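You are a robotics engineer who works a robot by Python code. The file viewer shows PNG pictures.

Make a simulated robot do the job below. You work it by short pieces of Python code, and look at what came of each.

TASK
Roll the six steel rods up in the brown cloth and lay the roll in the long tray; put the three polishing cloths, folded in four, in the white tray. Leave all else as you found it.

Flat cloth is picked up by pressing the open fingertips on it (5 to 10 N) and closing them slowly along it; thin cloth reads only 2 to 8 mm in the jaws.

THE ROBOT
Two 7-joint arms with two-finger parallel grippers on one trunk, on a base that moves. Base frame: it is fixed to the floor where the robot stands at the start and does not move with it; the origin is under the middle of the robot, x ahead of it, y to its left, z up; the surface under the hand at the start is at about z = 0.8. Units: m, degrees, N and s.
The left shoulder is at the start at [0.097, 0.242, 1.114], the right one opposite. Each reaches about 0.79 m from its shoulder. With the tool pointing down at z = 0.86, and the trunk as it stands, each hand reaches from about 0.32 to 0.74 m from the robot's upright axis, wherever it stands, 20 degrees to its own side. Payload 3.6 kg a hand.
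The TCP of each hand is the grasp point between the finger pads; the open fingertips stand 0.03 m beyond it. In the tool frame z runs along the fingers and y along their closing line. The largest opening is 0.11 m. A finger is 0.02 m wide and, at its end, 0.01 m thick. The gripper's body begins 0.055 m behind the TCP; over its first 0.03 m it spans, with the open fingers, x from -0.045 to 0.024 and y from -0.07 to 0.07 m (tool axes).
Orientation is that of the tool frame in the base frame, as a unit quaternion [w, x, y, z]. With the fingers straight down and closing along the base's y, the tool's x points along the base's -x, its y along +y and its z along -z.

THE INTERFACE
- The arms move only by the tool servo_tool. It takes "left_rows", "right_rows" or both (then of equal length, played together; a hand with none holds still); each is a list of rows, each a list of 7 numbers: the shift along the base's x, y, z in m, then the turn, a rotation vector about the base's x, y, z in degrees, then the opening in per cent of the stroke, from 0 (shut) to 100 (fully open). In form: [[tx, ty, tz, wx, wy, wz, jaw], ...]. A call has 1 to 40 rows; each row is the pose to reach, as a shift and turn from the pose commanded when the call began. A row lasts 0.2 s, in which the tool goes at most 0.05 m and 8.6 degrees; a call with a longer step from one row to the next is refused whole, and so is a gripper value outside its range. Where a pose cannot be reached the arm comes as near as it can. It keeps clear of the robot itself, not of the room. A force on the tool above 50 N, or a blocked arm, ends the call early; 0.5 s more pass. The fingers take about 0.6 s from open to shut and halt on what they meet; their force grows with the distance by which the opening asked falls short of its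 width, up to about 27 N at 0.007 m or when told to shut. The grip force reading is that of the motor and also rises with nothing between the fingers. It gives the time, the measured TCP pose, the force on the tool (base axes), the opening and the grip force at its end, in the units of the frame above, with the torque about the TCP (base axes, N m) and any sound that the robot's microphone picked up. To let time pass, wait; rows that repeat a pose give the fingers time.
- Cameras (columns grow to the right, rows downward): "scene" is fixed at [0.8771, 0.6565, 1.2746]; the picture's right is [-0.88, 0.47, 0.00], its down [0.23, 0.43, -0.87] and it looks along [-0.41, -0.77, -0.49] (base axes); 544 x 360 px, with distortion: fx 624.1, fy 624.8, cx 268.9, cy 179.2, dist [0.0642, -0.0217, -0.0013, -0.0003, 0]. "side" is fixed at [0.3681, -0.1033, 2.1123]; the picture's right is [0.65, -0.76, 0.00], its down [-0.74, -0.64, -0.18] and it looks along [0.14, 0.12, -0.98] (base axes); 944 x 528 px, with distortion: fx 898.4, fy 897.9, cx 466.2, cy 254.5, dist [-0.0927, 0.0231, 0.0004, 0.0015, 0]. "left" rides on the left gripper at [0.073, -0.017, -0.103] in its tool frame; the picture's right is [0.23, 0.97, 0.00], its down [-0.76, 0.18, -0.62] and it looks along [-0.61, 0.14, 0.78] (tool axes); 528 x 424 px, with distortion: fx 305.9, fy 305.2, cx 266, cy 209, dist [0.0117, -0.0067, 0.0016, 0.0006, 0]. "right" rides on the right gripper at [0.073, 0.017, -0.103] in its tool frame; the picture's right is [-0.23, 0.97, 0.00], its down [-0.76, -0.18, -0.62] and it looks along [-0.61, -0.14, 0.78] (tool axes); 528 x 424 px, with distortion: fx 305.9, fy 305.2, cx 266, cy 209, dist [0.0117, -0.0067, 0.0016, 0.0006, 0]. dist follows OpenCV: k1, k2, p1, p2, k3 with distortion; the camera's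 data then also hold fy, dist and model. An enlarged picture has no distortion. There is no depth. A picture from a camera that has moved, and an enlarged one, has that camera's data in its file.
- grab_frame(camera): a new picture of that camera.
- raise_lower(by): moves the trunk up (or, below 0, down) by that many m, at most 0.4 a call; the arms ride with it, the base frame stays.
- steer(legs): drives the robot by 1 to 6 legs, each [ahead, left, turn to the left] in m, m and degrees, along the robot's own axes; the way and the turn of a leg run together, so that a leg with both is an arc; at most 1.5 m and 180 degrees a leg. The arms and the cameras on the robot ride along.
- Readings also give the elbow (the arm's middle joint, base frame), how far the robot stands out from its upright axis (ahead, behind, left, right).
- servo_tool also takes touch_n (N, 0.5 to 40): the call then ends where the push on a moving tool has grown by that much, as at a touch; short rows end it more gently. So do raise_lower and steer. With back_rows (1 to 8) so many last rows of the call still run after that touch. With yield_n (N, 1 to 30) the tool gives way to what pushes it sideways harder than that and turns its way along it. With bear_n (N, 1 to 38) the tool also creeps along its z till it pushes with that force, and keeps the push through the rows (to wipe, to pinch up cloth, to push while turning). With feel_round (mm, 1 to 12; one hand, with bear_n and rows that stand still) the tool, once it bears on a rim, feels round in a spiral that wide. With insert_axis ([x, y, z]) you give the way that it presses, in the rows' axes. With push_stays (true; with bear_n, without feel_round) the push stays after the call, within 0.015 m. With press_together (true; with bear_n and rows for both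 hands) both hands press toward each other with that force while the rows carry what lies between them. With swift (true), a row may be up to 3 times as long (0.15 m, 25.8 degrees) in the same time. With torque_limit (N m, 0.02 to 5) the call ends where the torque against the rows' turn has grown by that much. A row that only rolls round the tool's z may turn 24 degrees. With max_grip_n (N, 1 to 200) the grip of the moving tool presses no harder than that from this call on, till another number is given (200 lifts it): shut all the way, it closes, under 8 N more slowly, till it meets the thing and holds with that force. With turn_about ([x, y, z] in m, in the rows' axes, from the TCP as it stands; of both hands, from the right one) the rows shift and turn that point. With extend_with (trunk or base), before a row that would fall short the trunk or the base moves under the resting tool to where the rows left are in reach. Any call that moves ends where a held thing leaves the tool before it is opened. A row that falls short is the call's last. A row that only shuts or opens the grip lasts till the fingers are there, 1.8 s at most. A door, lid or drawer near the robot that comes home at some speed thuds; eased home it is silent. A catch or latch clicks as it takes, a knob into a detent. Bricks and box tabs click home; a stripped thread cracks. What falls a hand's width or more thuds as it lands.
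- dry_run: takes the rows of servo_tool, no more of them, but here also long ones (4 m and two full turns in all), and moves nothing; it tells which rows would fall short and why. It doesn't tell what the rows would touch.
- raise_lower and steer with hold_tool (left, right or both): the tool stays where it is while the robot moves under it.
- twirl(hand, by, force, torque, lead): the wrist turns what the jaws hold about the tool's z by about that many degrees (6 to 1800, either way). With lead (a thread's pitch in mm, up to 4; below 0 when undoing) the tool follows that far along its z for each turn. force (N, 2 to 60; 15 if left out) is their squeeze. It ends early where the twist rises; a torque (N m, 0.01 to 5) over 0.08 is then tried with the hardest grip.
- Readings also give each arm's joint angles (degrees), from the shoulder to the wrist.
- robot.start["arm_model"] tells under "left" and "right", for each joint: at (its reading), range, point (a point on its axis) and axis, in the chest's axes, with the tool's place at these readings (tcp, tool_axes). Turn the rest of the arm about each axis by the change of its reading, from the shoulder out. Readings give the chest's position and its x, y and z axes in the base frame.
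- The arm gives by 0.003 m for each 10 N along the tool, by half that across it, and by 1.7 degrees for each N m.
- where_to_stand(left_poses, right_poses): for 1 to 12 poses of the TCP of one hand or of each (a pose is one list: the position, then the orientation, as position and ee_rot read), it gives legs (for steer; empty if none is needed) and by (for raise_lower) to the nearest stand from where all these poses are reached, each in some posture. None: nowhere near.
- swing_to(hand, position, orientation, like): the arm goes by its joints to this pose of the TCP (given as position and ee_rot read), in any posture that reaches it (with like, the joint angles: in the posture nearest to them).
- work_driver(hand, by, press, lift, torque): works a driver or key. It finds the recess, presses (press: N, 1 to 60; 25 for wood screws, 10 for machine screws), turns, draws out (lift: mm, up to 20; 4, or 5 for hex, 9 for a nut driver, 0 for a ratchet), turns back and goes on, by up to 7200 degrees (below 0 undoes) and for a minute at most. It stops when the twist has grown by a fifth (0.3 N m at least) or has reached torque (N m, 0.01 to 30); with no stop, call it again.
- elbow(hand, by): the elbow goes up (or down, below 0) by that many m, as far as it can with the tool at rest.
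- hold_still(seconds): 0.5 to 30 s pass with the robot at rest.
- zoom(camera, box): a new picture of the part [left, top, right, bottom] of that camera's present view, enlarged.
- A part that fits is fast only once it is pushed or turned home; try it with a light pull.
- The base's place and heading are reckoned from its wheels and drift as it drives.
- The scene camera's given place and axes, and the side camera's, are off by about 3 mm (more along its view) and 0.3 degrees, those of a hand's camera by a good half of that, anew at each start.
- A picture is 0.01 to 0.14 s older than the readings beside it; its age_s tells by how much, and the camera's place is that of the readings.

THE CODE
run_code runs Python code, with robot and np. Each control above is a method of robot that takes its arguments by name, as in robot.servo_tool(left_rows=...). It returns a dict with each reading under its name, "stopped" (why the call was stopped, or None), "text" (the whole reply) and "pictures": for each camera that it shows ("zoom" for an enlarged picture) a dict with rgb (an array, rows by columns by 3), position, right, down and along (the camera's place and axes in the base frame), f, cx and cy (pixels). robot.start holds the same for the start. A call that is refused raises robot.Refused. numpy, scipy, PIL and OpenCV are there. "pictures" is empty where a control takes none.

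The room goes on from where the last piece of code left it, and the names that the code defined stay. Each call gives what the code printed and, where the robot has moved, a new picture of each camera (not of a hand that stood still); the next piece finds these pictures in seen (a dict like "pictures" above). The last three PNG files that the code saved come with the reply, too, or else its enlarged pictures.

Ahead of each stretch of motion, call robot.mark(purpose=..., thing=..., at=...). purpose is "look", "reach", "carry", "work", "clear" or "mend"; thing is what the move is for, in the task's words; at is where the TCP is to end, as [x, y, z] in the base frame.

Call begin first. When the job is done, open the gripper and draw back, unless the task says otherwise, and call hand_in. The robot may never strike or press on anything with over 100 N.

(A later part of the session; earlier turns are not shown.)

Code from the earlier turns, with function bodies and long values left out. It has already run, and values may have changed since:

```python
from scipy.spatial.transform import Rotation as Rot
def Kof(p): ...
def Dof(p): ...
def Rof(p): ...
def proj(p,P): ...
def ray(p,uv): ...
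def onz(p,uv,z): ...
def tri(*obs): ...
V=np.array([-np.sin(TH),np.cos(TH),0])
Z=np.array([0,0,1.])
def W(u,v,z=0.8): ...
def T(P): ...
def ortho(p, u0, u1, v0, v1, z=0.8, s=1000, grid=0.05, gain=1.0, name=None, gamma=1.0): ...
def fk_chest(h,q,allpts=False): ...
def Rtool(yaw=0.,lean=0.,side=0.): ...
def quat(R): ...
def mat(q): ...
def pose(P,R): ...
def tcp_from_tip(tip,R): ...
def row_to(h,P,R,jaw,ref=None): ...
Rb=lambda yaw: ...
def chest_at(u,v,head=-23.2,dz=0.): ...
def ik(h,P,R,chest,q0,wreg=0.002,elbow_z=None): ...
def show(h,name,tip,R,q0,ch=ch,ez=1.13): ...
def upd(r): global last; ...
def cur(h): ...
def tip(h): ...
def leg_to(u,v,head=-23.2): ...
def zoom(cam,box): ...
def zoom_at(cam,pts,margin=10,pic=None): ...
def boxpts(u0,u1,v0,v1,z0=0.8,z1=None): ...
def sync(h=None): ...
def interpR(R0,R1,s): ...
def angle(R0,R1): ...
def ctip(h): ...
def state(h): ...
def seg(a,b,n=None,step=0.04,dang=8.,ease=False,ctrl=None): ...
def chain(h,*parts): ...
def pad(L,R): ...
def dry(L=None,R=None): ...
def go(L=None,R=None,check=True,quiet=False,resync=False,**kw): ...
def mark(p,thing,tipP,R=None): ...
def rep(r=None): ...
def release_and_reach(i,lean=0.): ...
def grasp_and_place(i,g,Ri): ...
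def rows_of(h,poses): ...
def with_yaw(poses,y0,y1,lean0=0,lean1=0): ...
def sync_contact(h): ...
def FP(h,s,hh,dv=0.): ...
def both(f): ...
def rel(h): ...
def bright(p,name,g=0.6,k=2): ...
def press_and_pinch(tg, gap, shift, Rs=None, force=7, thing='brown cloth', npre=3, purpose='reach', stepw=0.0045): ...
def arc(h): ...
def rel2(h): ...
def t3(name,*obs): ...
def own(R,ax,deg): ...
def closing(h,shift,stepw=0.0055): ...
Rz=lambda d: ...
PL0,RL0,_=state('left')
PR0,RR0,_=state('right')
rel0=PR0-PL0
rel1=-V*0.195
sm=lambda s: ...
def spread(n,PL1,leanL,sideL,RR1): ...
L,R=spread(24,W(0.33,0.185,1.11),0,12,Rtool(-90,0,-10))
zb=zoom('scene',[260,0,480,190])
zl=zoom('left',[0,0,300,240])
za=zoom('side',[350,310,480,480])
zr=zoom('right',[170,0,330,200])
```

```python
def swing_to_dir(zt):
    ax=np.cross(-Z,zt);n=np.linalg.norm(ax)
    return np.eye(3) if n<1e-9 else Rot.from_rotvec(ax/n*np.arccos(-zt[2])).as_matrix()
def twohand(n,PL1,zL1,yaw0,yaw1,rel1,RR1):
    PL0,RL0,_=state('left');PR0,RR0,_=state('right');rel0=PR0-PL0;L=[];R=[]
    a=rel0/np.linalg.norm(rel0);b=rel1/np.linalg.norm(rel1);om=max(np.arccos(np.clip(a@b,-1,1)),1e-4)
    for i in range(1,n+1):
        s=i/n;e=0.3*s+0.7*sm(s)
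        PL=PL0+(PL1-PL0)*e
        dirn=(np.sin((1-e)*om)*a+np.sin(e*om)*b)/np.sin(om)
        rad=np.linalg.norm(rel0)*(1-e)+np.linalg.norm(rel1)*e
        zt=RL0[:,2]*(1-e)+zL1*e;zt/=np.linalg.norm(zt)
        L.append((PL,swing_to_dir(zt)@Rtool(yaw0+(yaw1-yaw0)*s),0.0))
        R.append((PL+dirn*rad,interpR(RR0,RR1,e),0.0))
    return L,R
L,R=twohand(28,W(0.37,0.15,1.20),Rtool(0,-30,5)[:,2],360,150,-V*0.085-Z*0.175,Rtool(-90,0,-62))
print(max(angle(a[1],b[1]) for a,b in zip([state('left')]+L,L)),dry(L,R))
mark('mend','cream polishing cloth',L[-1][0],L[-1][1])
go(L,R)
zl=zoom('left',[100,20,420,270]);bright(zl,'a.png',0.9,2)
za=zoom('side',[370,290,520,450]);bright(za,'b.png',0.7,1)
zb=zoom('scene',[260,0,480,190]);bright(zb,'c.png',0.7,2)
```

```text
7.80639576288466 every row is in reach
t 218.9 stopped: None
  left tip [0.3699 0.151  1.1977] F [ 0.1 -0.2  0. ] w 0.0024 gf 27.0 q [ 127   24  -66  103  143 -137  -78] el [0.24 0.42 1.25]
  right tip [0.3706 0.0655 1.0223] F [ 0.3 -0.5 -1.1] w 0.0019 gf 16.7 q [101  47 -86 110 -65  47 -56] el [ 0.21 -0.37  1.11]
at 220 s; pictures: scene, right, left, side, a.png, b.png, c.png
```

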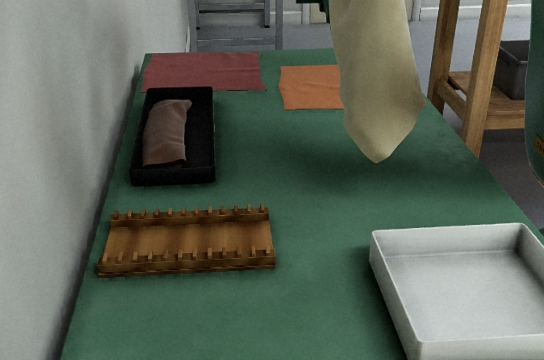

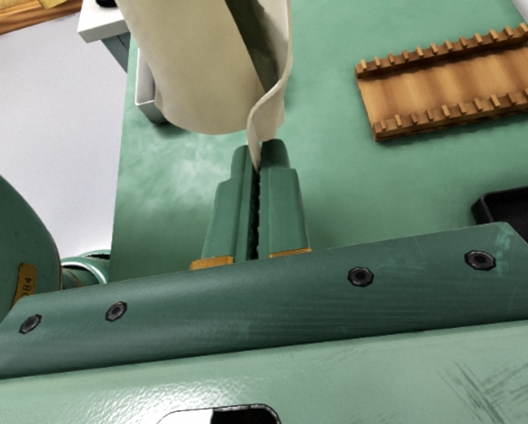

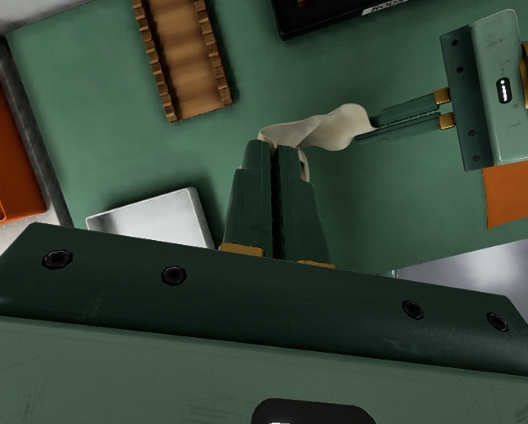

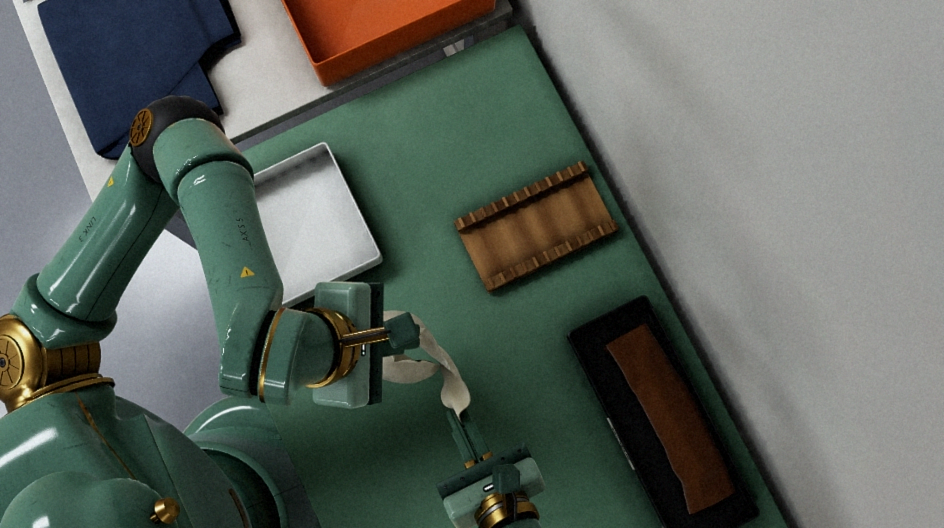

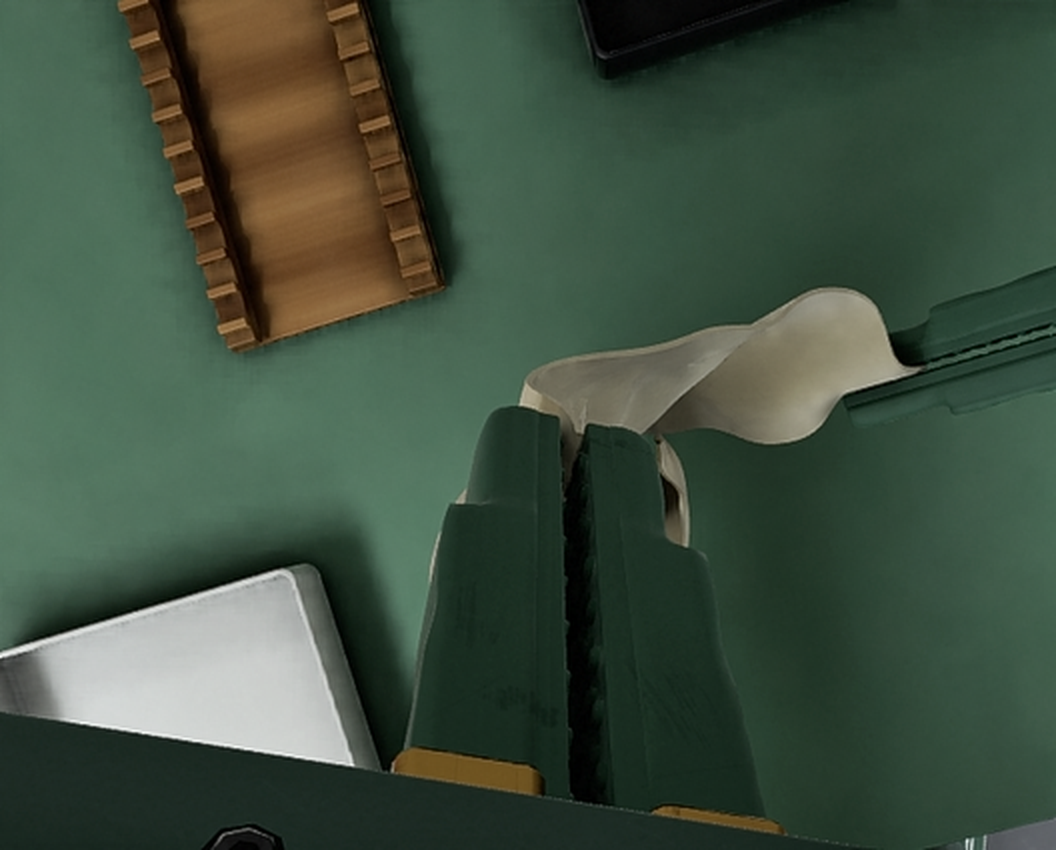

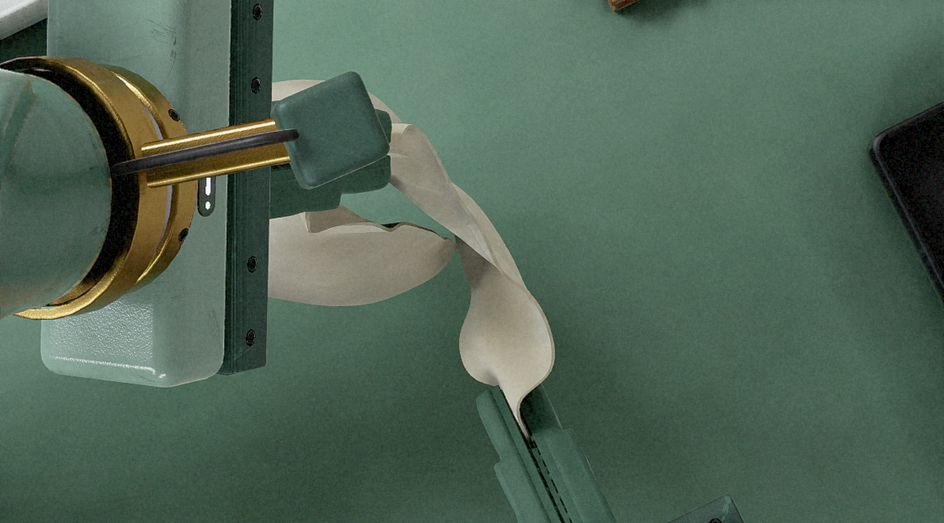

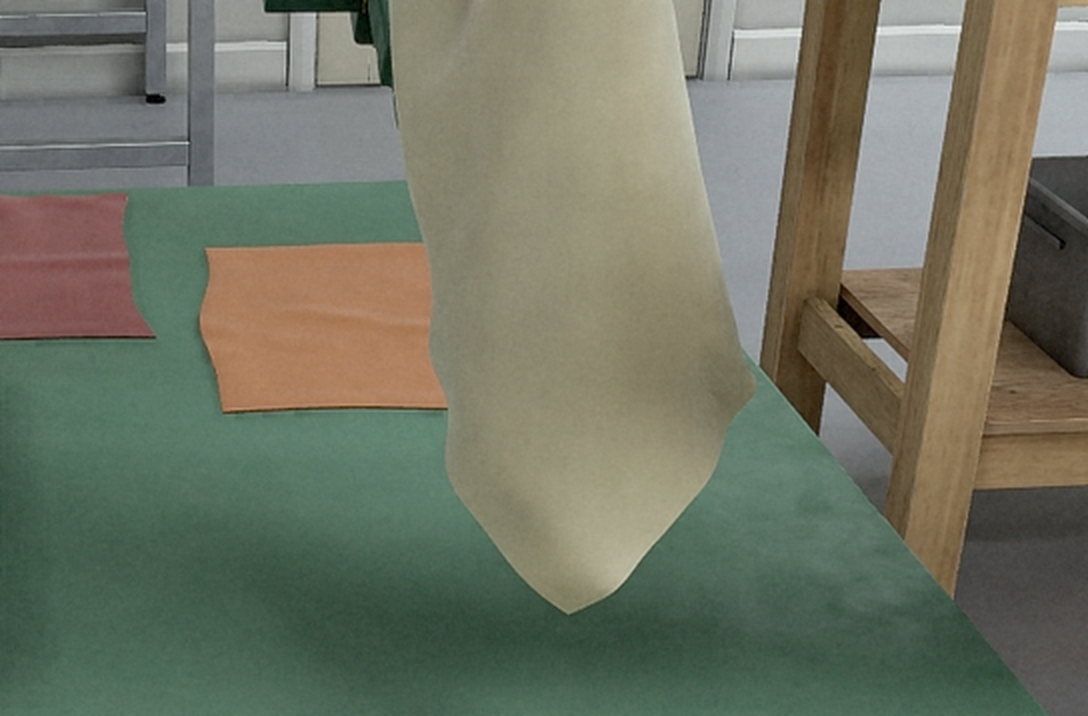

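```python
def twohand2(n,PL1,zL1,yaw0,yaw1,rel1,RR1):
    PL0,RL0,_=state('left');PR0,RR0,_=state('right');rel0=PR0-PL0;L=[];R=[]
    a=rel0/np.linalg.norm(rel0);b=rel1/np.linalg.norm(rel1);om=max(np.arccos(np.clip(a@b,-1,1)),1e-4)
    for i in range(1,n+1):
        s=i/n;e=sm((s-0.2)/0.8);y=min(1,s/0.55)
        PL=PL0+(PL1-PL0)*e
        dirn=(np.sin((1-e)*om)*a+np.sin(e*om)*b)/np.sin(om)
        rad=np.linalg.norm(rel0)*(1-e)+np.linalg.norm(rel1)*e
        zt=RL0[:,2]*(1-e)+zL1*e;zt/=np.linalg.norm(zt)
        L.append((PL,swing_to_dir(zt)@Rtool(yaw0+(yaw1-yaw0)*y),0.0))
        R.append((PL+dirn*rad,interpR(RR0,RR1,e),0.0))
    return L,R
for yaw in (60,68,76,84):
    L,R=twohand2(22,W(0.33,0.185,1.11),Rtool(0,-30,0)[:,2],150,yaw,-V*0.21,Rtool(-90,0,-8))
    t=dry(L,R);print(yaw,max(angle(a[1],b[1]) for a,b in zip([state('left')]+L,L)),t[:200])
    if 'short' not in t: break
```

```text
60 7.541534701862849 every row is in reach
at 221 s; pictures: scene, side
```

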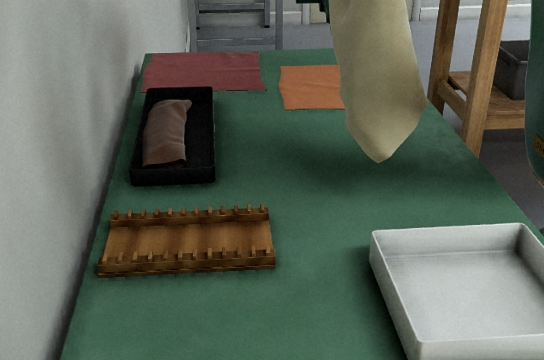

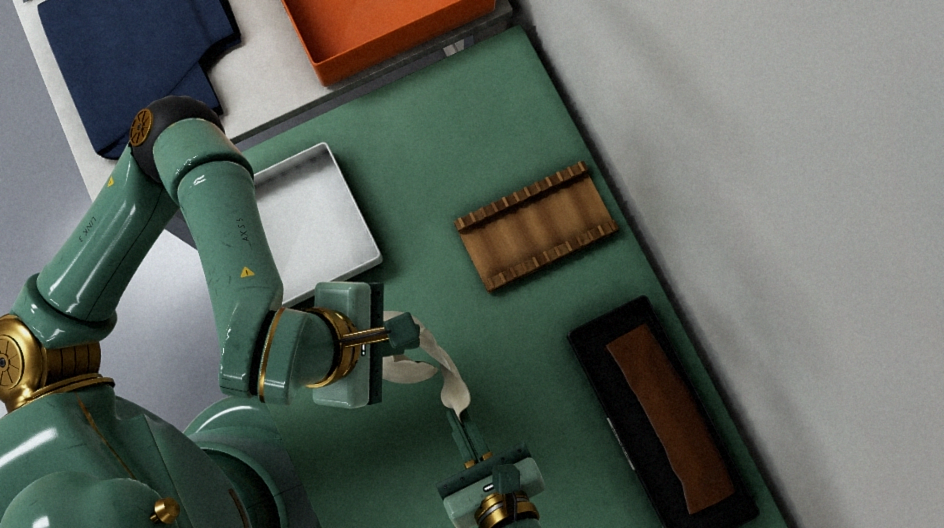

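```python
mark('work','cream polishing cloth',L[-1][0],L[-1][1])
go(L,R)
za=zoom('side',[330,290,500,480]);bright(za,'b.png',0.7,1)
zb=zoom('scene',[260,0,480,190]);bright(zb,'c.png',0.7,2)
```

```text
t 225.3 stopped: None
  left tip [0.3293 0.1852 1.1082] F [ 0.2 -2.7  0.4] w 0.0024 gf 26.7 q [ 117   30  -66  125  143 -142 -154] el [0.25 0.46 1.2 ]
  right tip [ 0.3311 -0.0243  1.1074] F [ 0.2  2.7 -0.6] w 0.0019 gf 16.4 q [ 142   33 -102  102  -86  105  -57] el [ 0.2  -0.31  1.29]
at 226 s; pictures: scene, right, left, side, b.png, c.png
```

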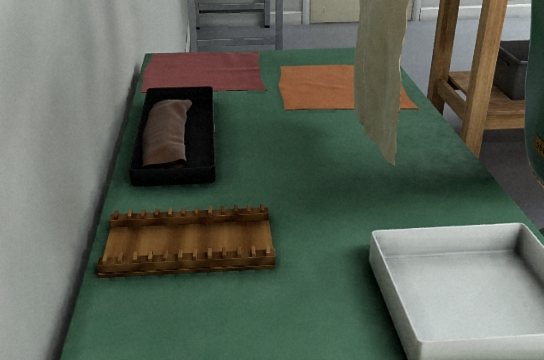

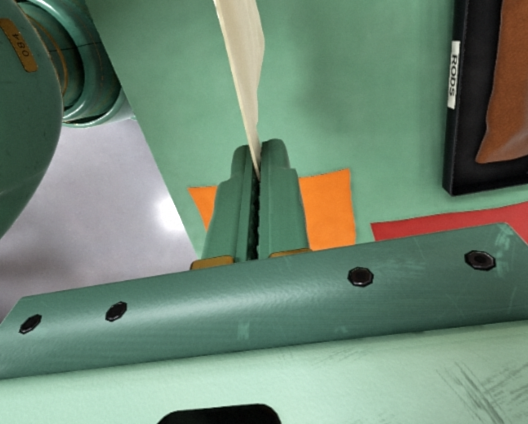

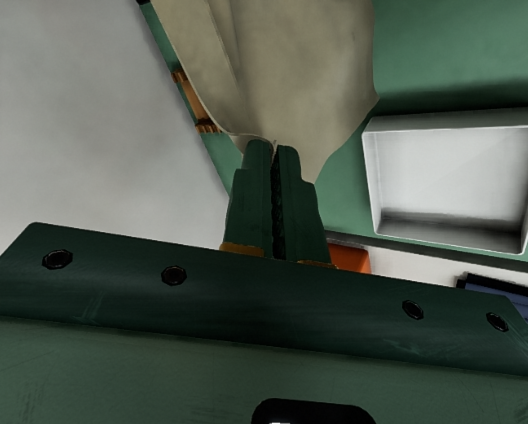

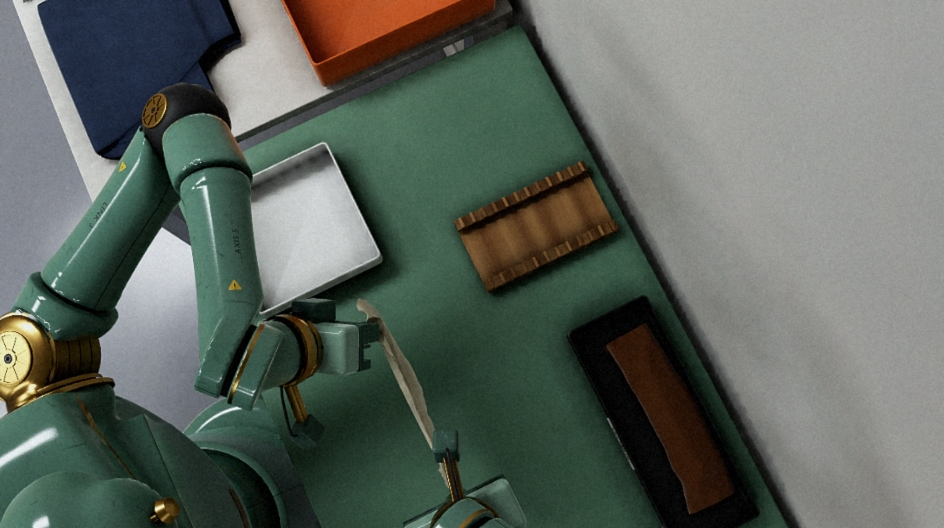

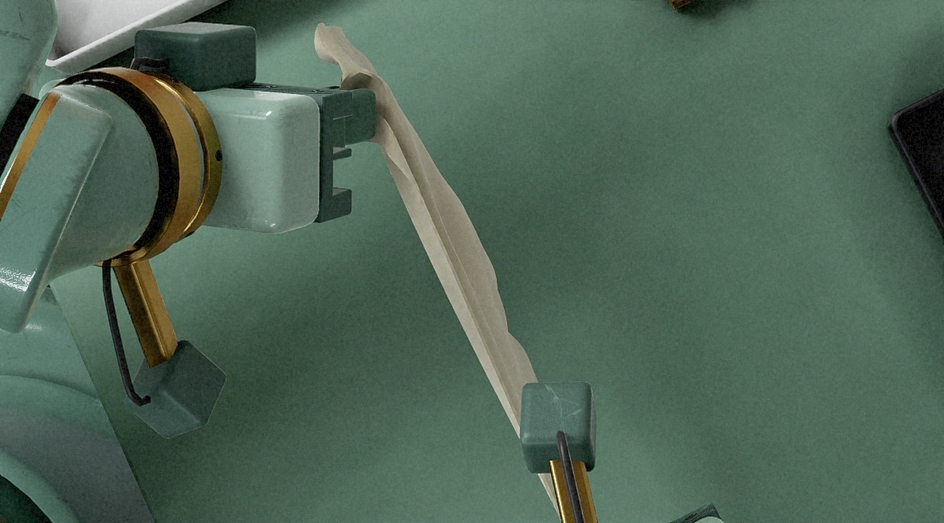

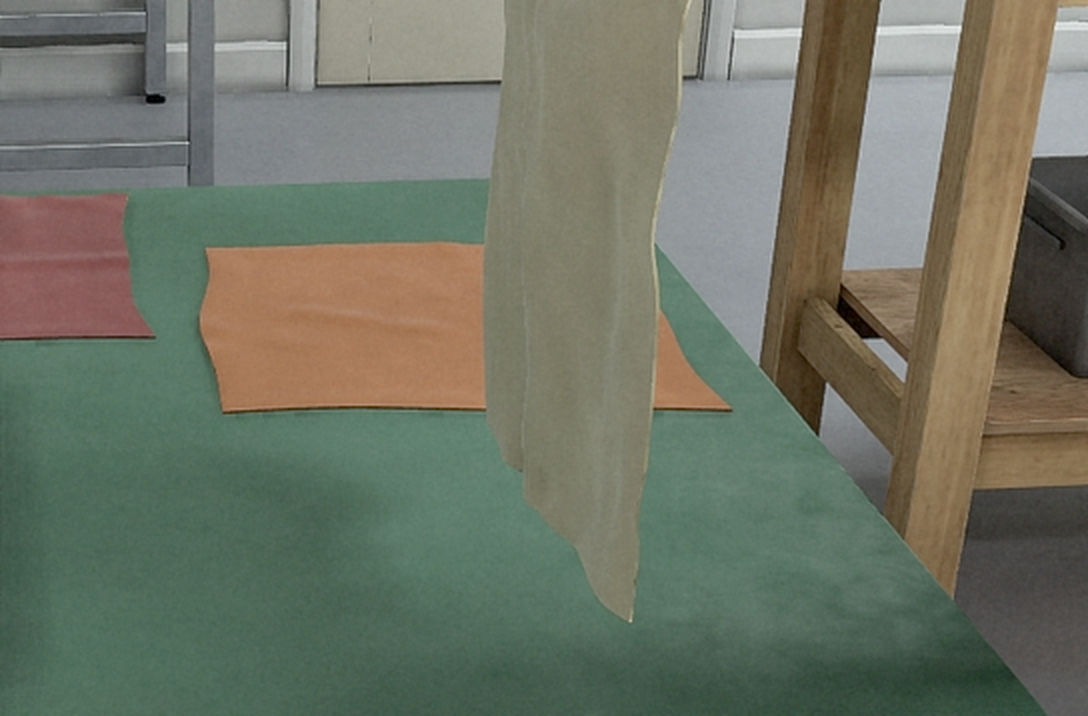

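```python
def RL(yaw,lean,side=0): return swing_to_dir(Rtool(0,lean,side)[:,2])@Rtool(yaw)
for yaw in (66,74,82,90):
    L=chain('left',((W(0.295,0.183,1.075),RL(60,-30),0.0),dict(n=4)),((W(0.455,0.183,0.925),RL(yaw,-38),0.0),dict(n=14)))
    R=chain('right',((W(0.296,-0.024,1.077),Rtool(-90,0,-6),0.0),dict(n=4)),((W(0.456,-0.024,0.928),Rtool(-90,0,-4),0.0),dict(n=14)))
    L2=seg(L[-1],(W(0.31,0.183,0.82),RL(62,-32),0.0),n=10);R2=seg(R[-1],(W(0.31,-0.024,0.82),Rtool(-90,-35),0.0),n=10)
    t=dry(L+L2,R+R2);print(yaw,t[:300])
    if 'short' not in t: break
```

```text
66 every row is in reach
at 227 s; pictures: scene, side
```

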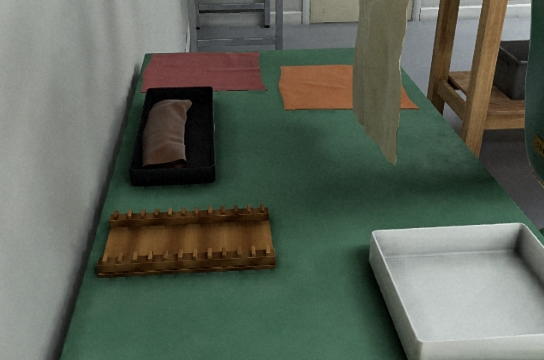

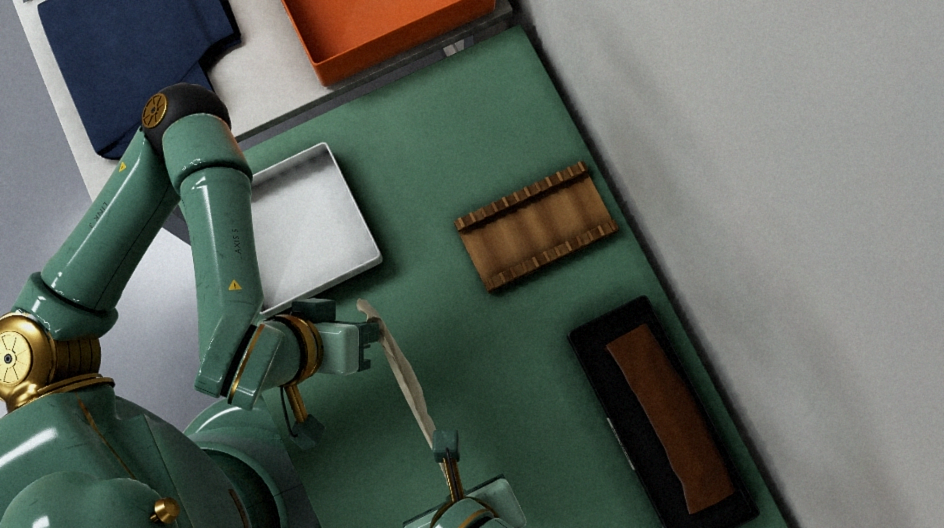

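```python
L=chain('left',((W(0.455,0.183,0.925),RL(66,-38),0.0),dict(n=20,ease=True,ctrl=[W(0.27,0.183,1.06),W(0.30,0.183,1.05),W(0.35,0.183,1.0)])))
R=chain('right',((W(0.456,-0.024,0.928),Rtool(-90,0,-4),0.0),dict(n=20,ease=True,ctrl=[W(0.271,-0.024,1.062),W(0.301,-0.024,1.053),W(0.351,-0.024,1.003)])))
print(np.round([T(p[0]) for p in L[::2]],3))
mark('work','cream polishing cloth',W(0.31,0.183,0.82),RL(62,-32))
go(L,R)
zs=zoom_at('side',boxpts(0.24,0.48,-0.09,0.26),5)
ortho(zs,0.22,0.50,-0.10,0.28,z=0.801,s=3200,grid=0.02,name='a.png',gamma=0.8)
zb=zoom('scene',[250,50,450,235]);bright(zb,'c.png',0.8,2)
```

```text
[[0.325 0.185 1.106]
 [0.312 0.184 1.093]
 [0.3   0.184 1.071]
 [0.311 0.183 1.042]
 [0.335 0.183 1.018]
 [0.362 0.183 0.995]
 [0.389 0.183 0.974]
 [0.414 0.183 0.955]
 [0.435 0.183 0.939]
 [0.45  0.183 0.928]]
t 232.2 stopped: None
  left tip [0.4548 0.1843 0.9238] F [ 0.  -1.1  0.3] w 0.0024 gf 27.1 q [ 124   27 -118  116   81  -79 -172] el [0.25 0.44 1.21]
  right tip [ 0.4568 -0.0231  0.9252] F [ 0.4  0.4 -0.6] w 0.0019 gf 16.0 q [ 120   22 -112   81  -94   89  -62] el [ 0.27 -0.25  1.2 ]
at 233 s; pictures: scene, right, left, side, a.png, c.png
```

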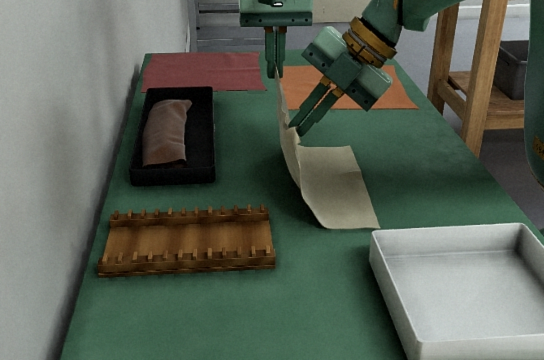

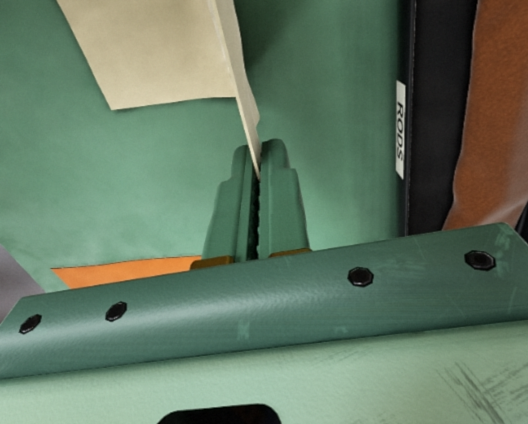

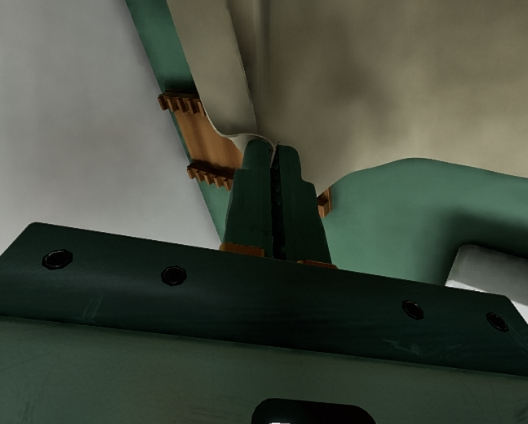

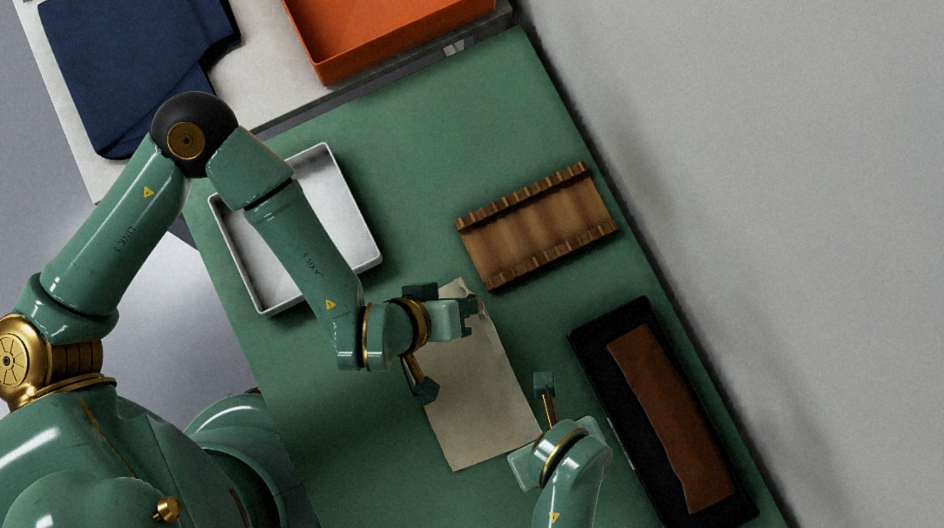

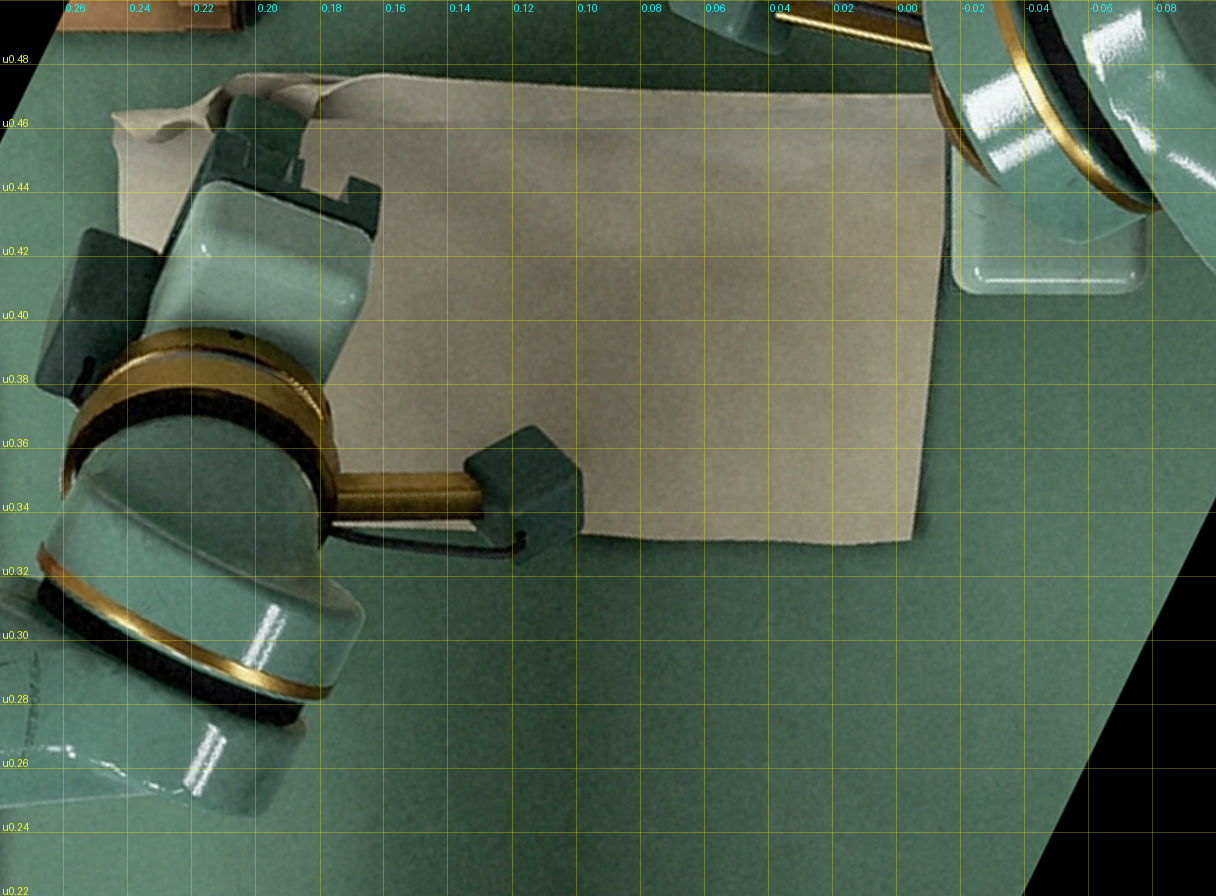

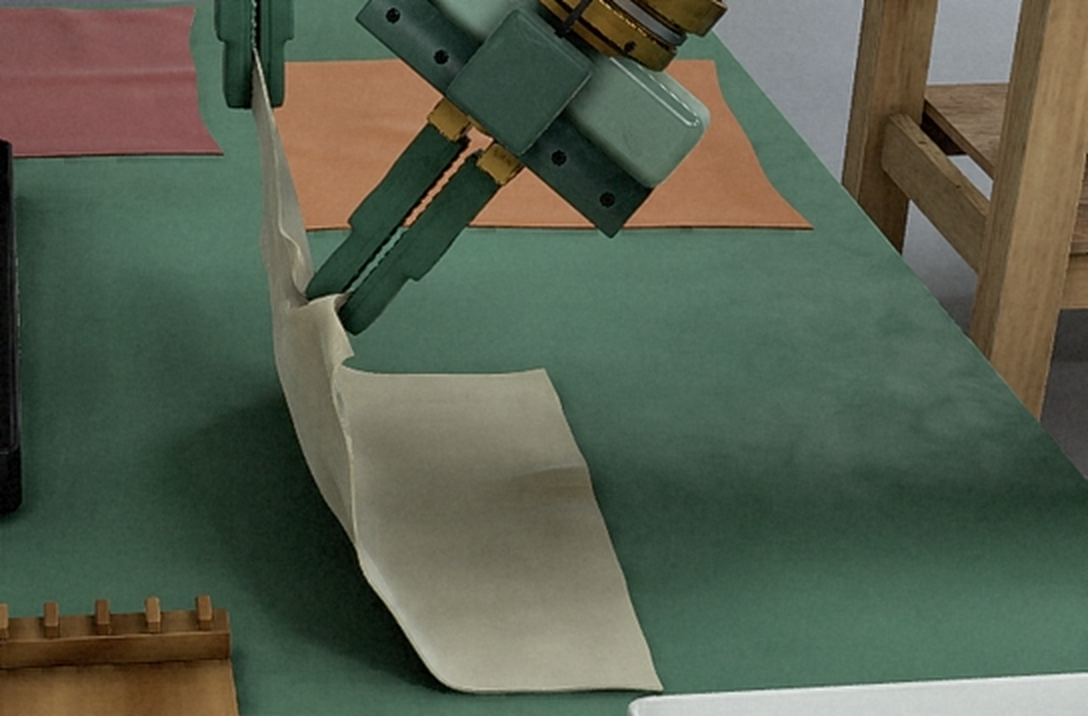

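```python
for h in ('left','right'):
    print(h, T(ctip(h)), T(tip(h)), state(h)[2])
ps=robot.grab_frame(camera='scene')['pictures']['scene']
pd=robot.grab_frame(camera='side')['pictures']['side']
from PIL import Image
Image.fromarray(ps['rgb']).resize((1088,720)).save('a.png')
Image.fromarray(pd['rgb']).save('b.png')
```

```text
left [0.455 0.183 0.925] [0.4548 0.1843 0.9238] 0.0
right [ 0.456 -0.024  0.928] [ 0.4568 -0.0231  0.9252] 0.0
at 233 s; pictures: a.png, b.png
```

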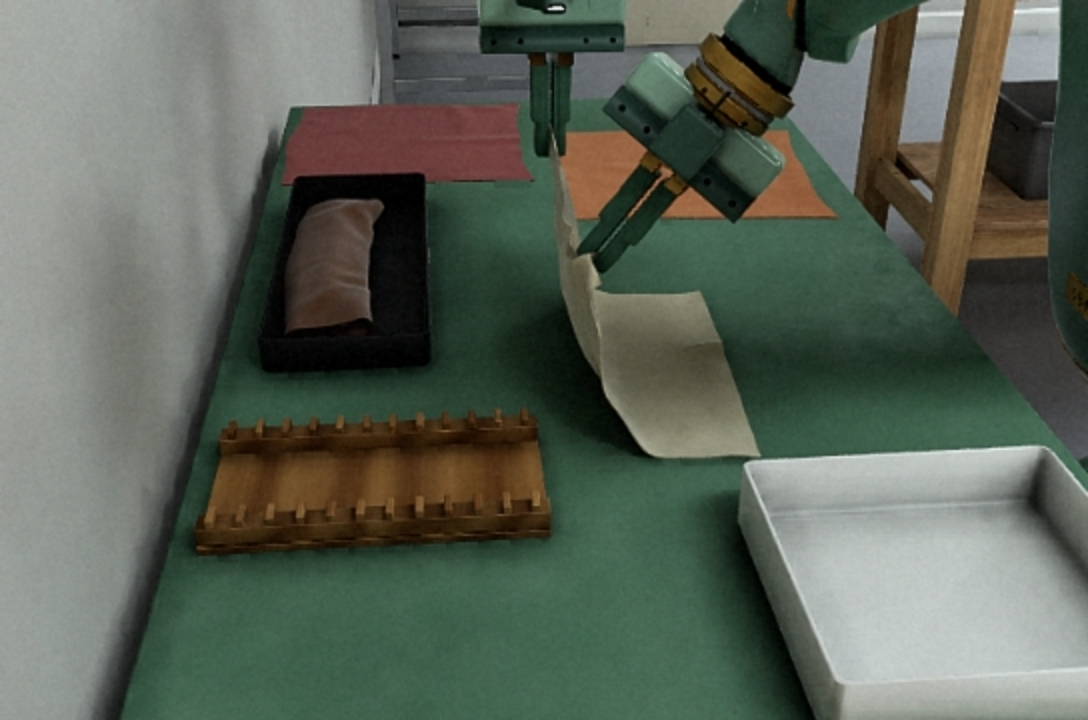

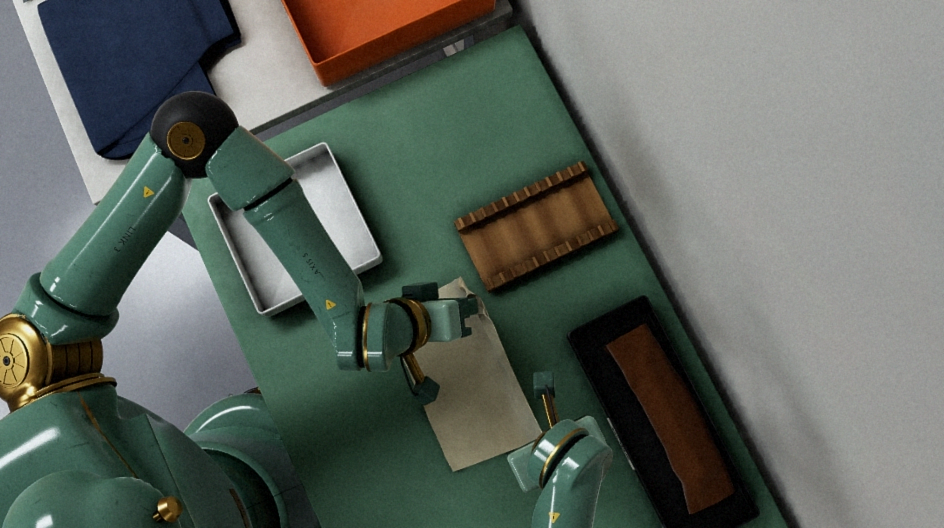

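```python
za=zoom_at('scene',np.array([W(u,v,z) for u in (0.3,0.5) for v in (-0.05,0.28) for z in (0.8,0.95)]),5)
Image.fromarray(za['rgb']).save('a.png')
zb=zoom_at('side',boxpts(0.3,0.5,-0.05,0.28),10)
ortho(zb,0.28,0.54,-0.08,0.3,s=2200,name='b.png')
pl=robot.grab_frame(camera='left')['pictures']['left'];pr=robot.grab_frame(camera='right')['pictures']['right']
Image.fromarray(np.hstack([pl['rgb'],pr['rgb']])).save('c.png')
print(za['rgb'].shape)
rep()
```

```text
(358, 544, 3)
t 232.2 stopped: None
  left tip [0.4548 0.1843 0.9238] F [ 0.  -1.1  0.3] w 0.0024 gf 27.1 q [ 124   27 -118  116   81  -79 -172] el [0.25 0.44 1.21]
  right tip [ 0.4568 -0.0231  0.9252] F [ 0.4  0.4 -0.6] w 0.0019 gf 16.0 q [ 120   22 -112   81  -94   89  -62] el [ 0.27 -0.25  1.2 ]
at 233 s; pictures: a.png, b.png, c.png
```

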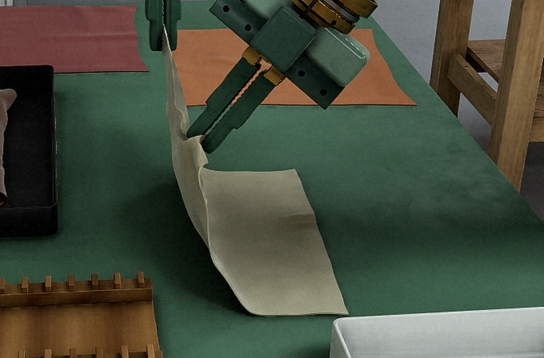

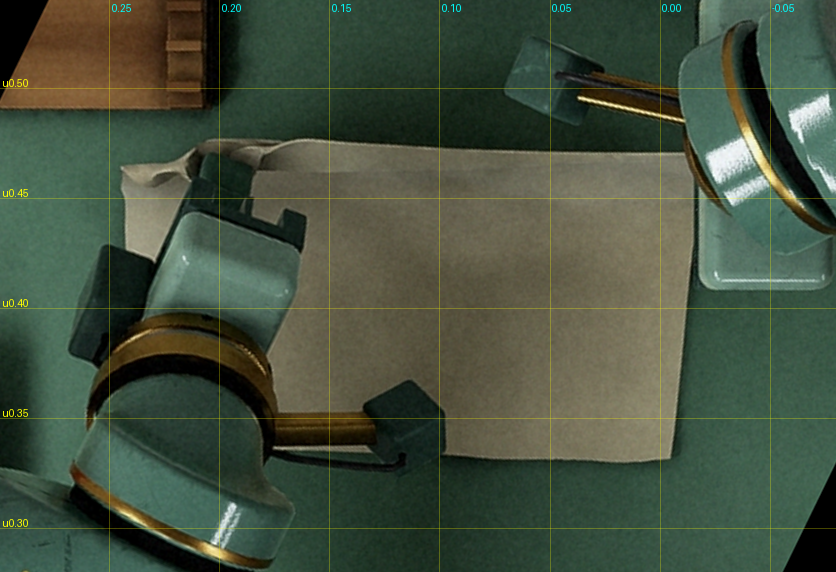

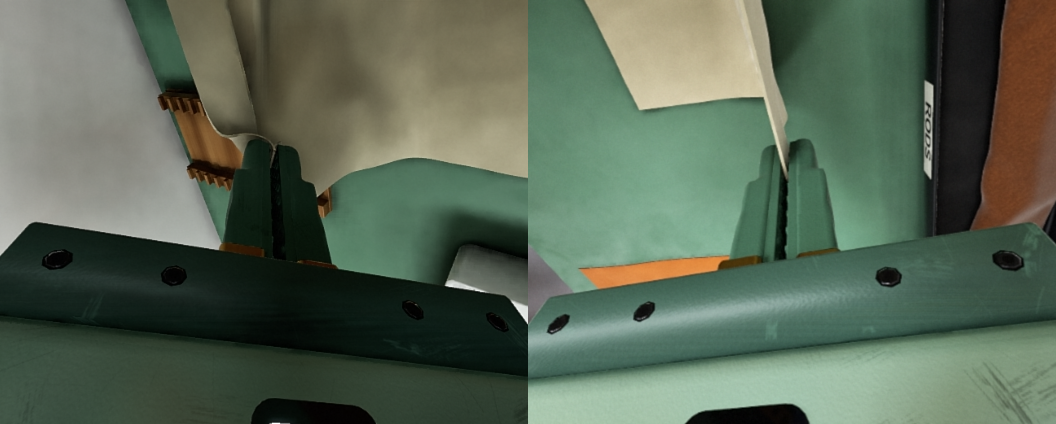

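```python
z1=zoom_at('scene',np.array([W(u,v,z) for u in (0.42,0.49) for v in (0.14,0.26) for z in (0.86,0.95)]),5)
Image.fromarray(z1['rgb']).resize((1088,int(z1['rgb'].shape[0]*1088/z1['rgb'].shape[1]))).save('a.png')
z2=zoom_at('side',np.array([W(u,v,z) for u in (0.42,0.49) for v in (0.14,0.26) for z in (0.8,0.95)]),5)
Image.fromarray(z2['rgb']).save('b.png')
print(z1['rgb'].shape,z2['rgb'].shape)
print(T(onz(za,(347,314),0.8)),T(onz(za,(297,170),0.8)),T(onz(za,(250,314),0.8)))
print(proj(z1,[tip('left')])*1088/z1['rgb'].shape[1],proj(z2,[tip('left')]))
```

```text
(358, 544, 3) (523, 944, 3)
[0.3369 0.2462 0.8   ] [ 0.3253 -0.0095  0.8   ] [0.4122 0.2399 0.8   ]
[[520.5998 234.5749]] [[492.3029 296.6089]]
at 233 s; pictures: a.png, b.png
```

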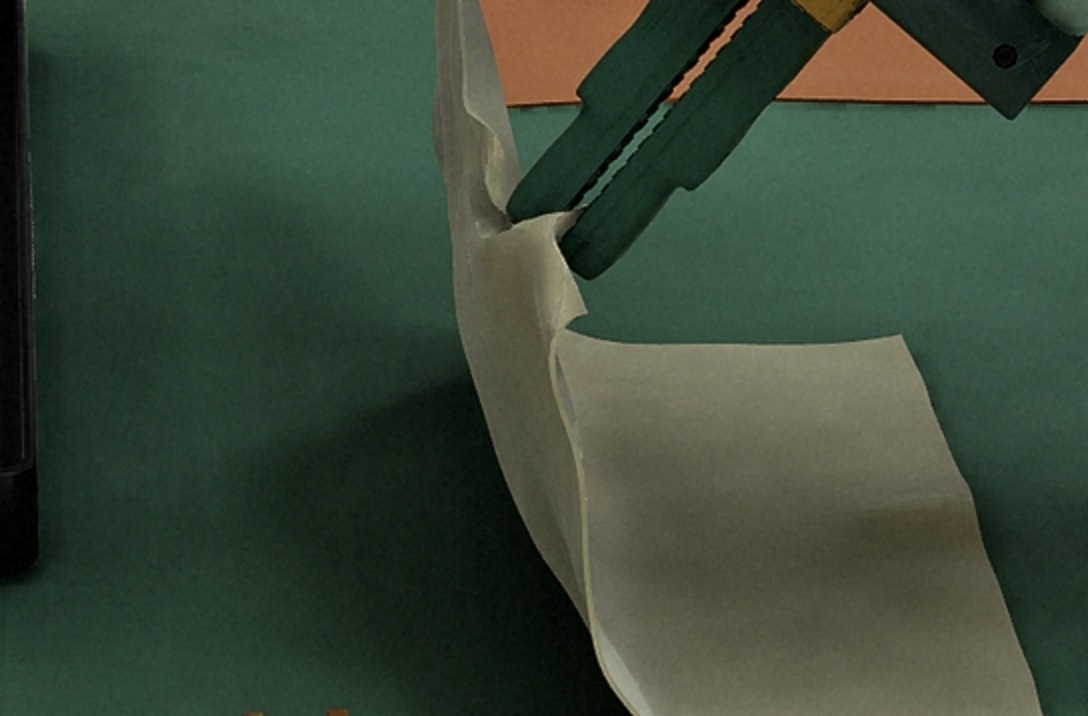

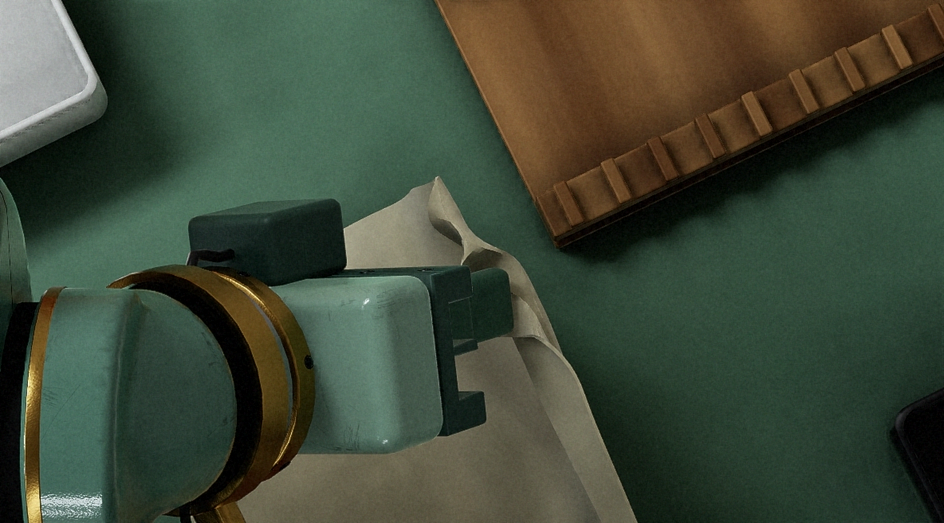

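```python
Lp=chain('left',((W(0.351,0.208,0.817),RL(62,-32),0.0),dict(n=10,ease=True,ctrl=[W(0.378,0.2,0.897)])))
Rp=chain('right',((W(0.346,0.002,0.817),Rtool(-90,-35),0.0),dict(n=10,ease=True,ctrl=[W(0.375,-0.007,0.897)])))
print(dry(Lp,Rp))
mark('work','polishing cloth (cream): first fold',W(0.351,0.208,0.817),RL(62,-32))
go(Lp,Rp)
za=zoom_at('scene',np.array([W(u,v,z) for u in (0.3,0.5) for v in (-0.05,0.28) for z in (0.8,0.87)]),5)
Image.fromarray(za['rgb']).resize((1088,716)).save('a.png')
zb=zoom_at('side',boxpts(0.3,0.5,-0.05,0.28),10)
ortho(zb,0.28,0.54,-0.08,0.3,s=2200,name='b.png')
```

```text
every row is in reach
t 235.3 stopped: None
  left tip [0.3504 0.2084 0.8152] F [ 0.1 -0.3  0.3] w 0.0024 gf 27.5 q [ 114   29 -128  132   66  -84 -156] el [0.26 0.45 1.15]
  right tip [0.3463 0.0031 0.8139] F [-1.8 -0.7  0.1] w 0.0019 gf 16.3 q [ 115   15 -129  128 -162   87   13] el [ 0.28 -0.22  1.17]
at 235 s; pictures: scene, right, left, side, a.png, b.png
```

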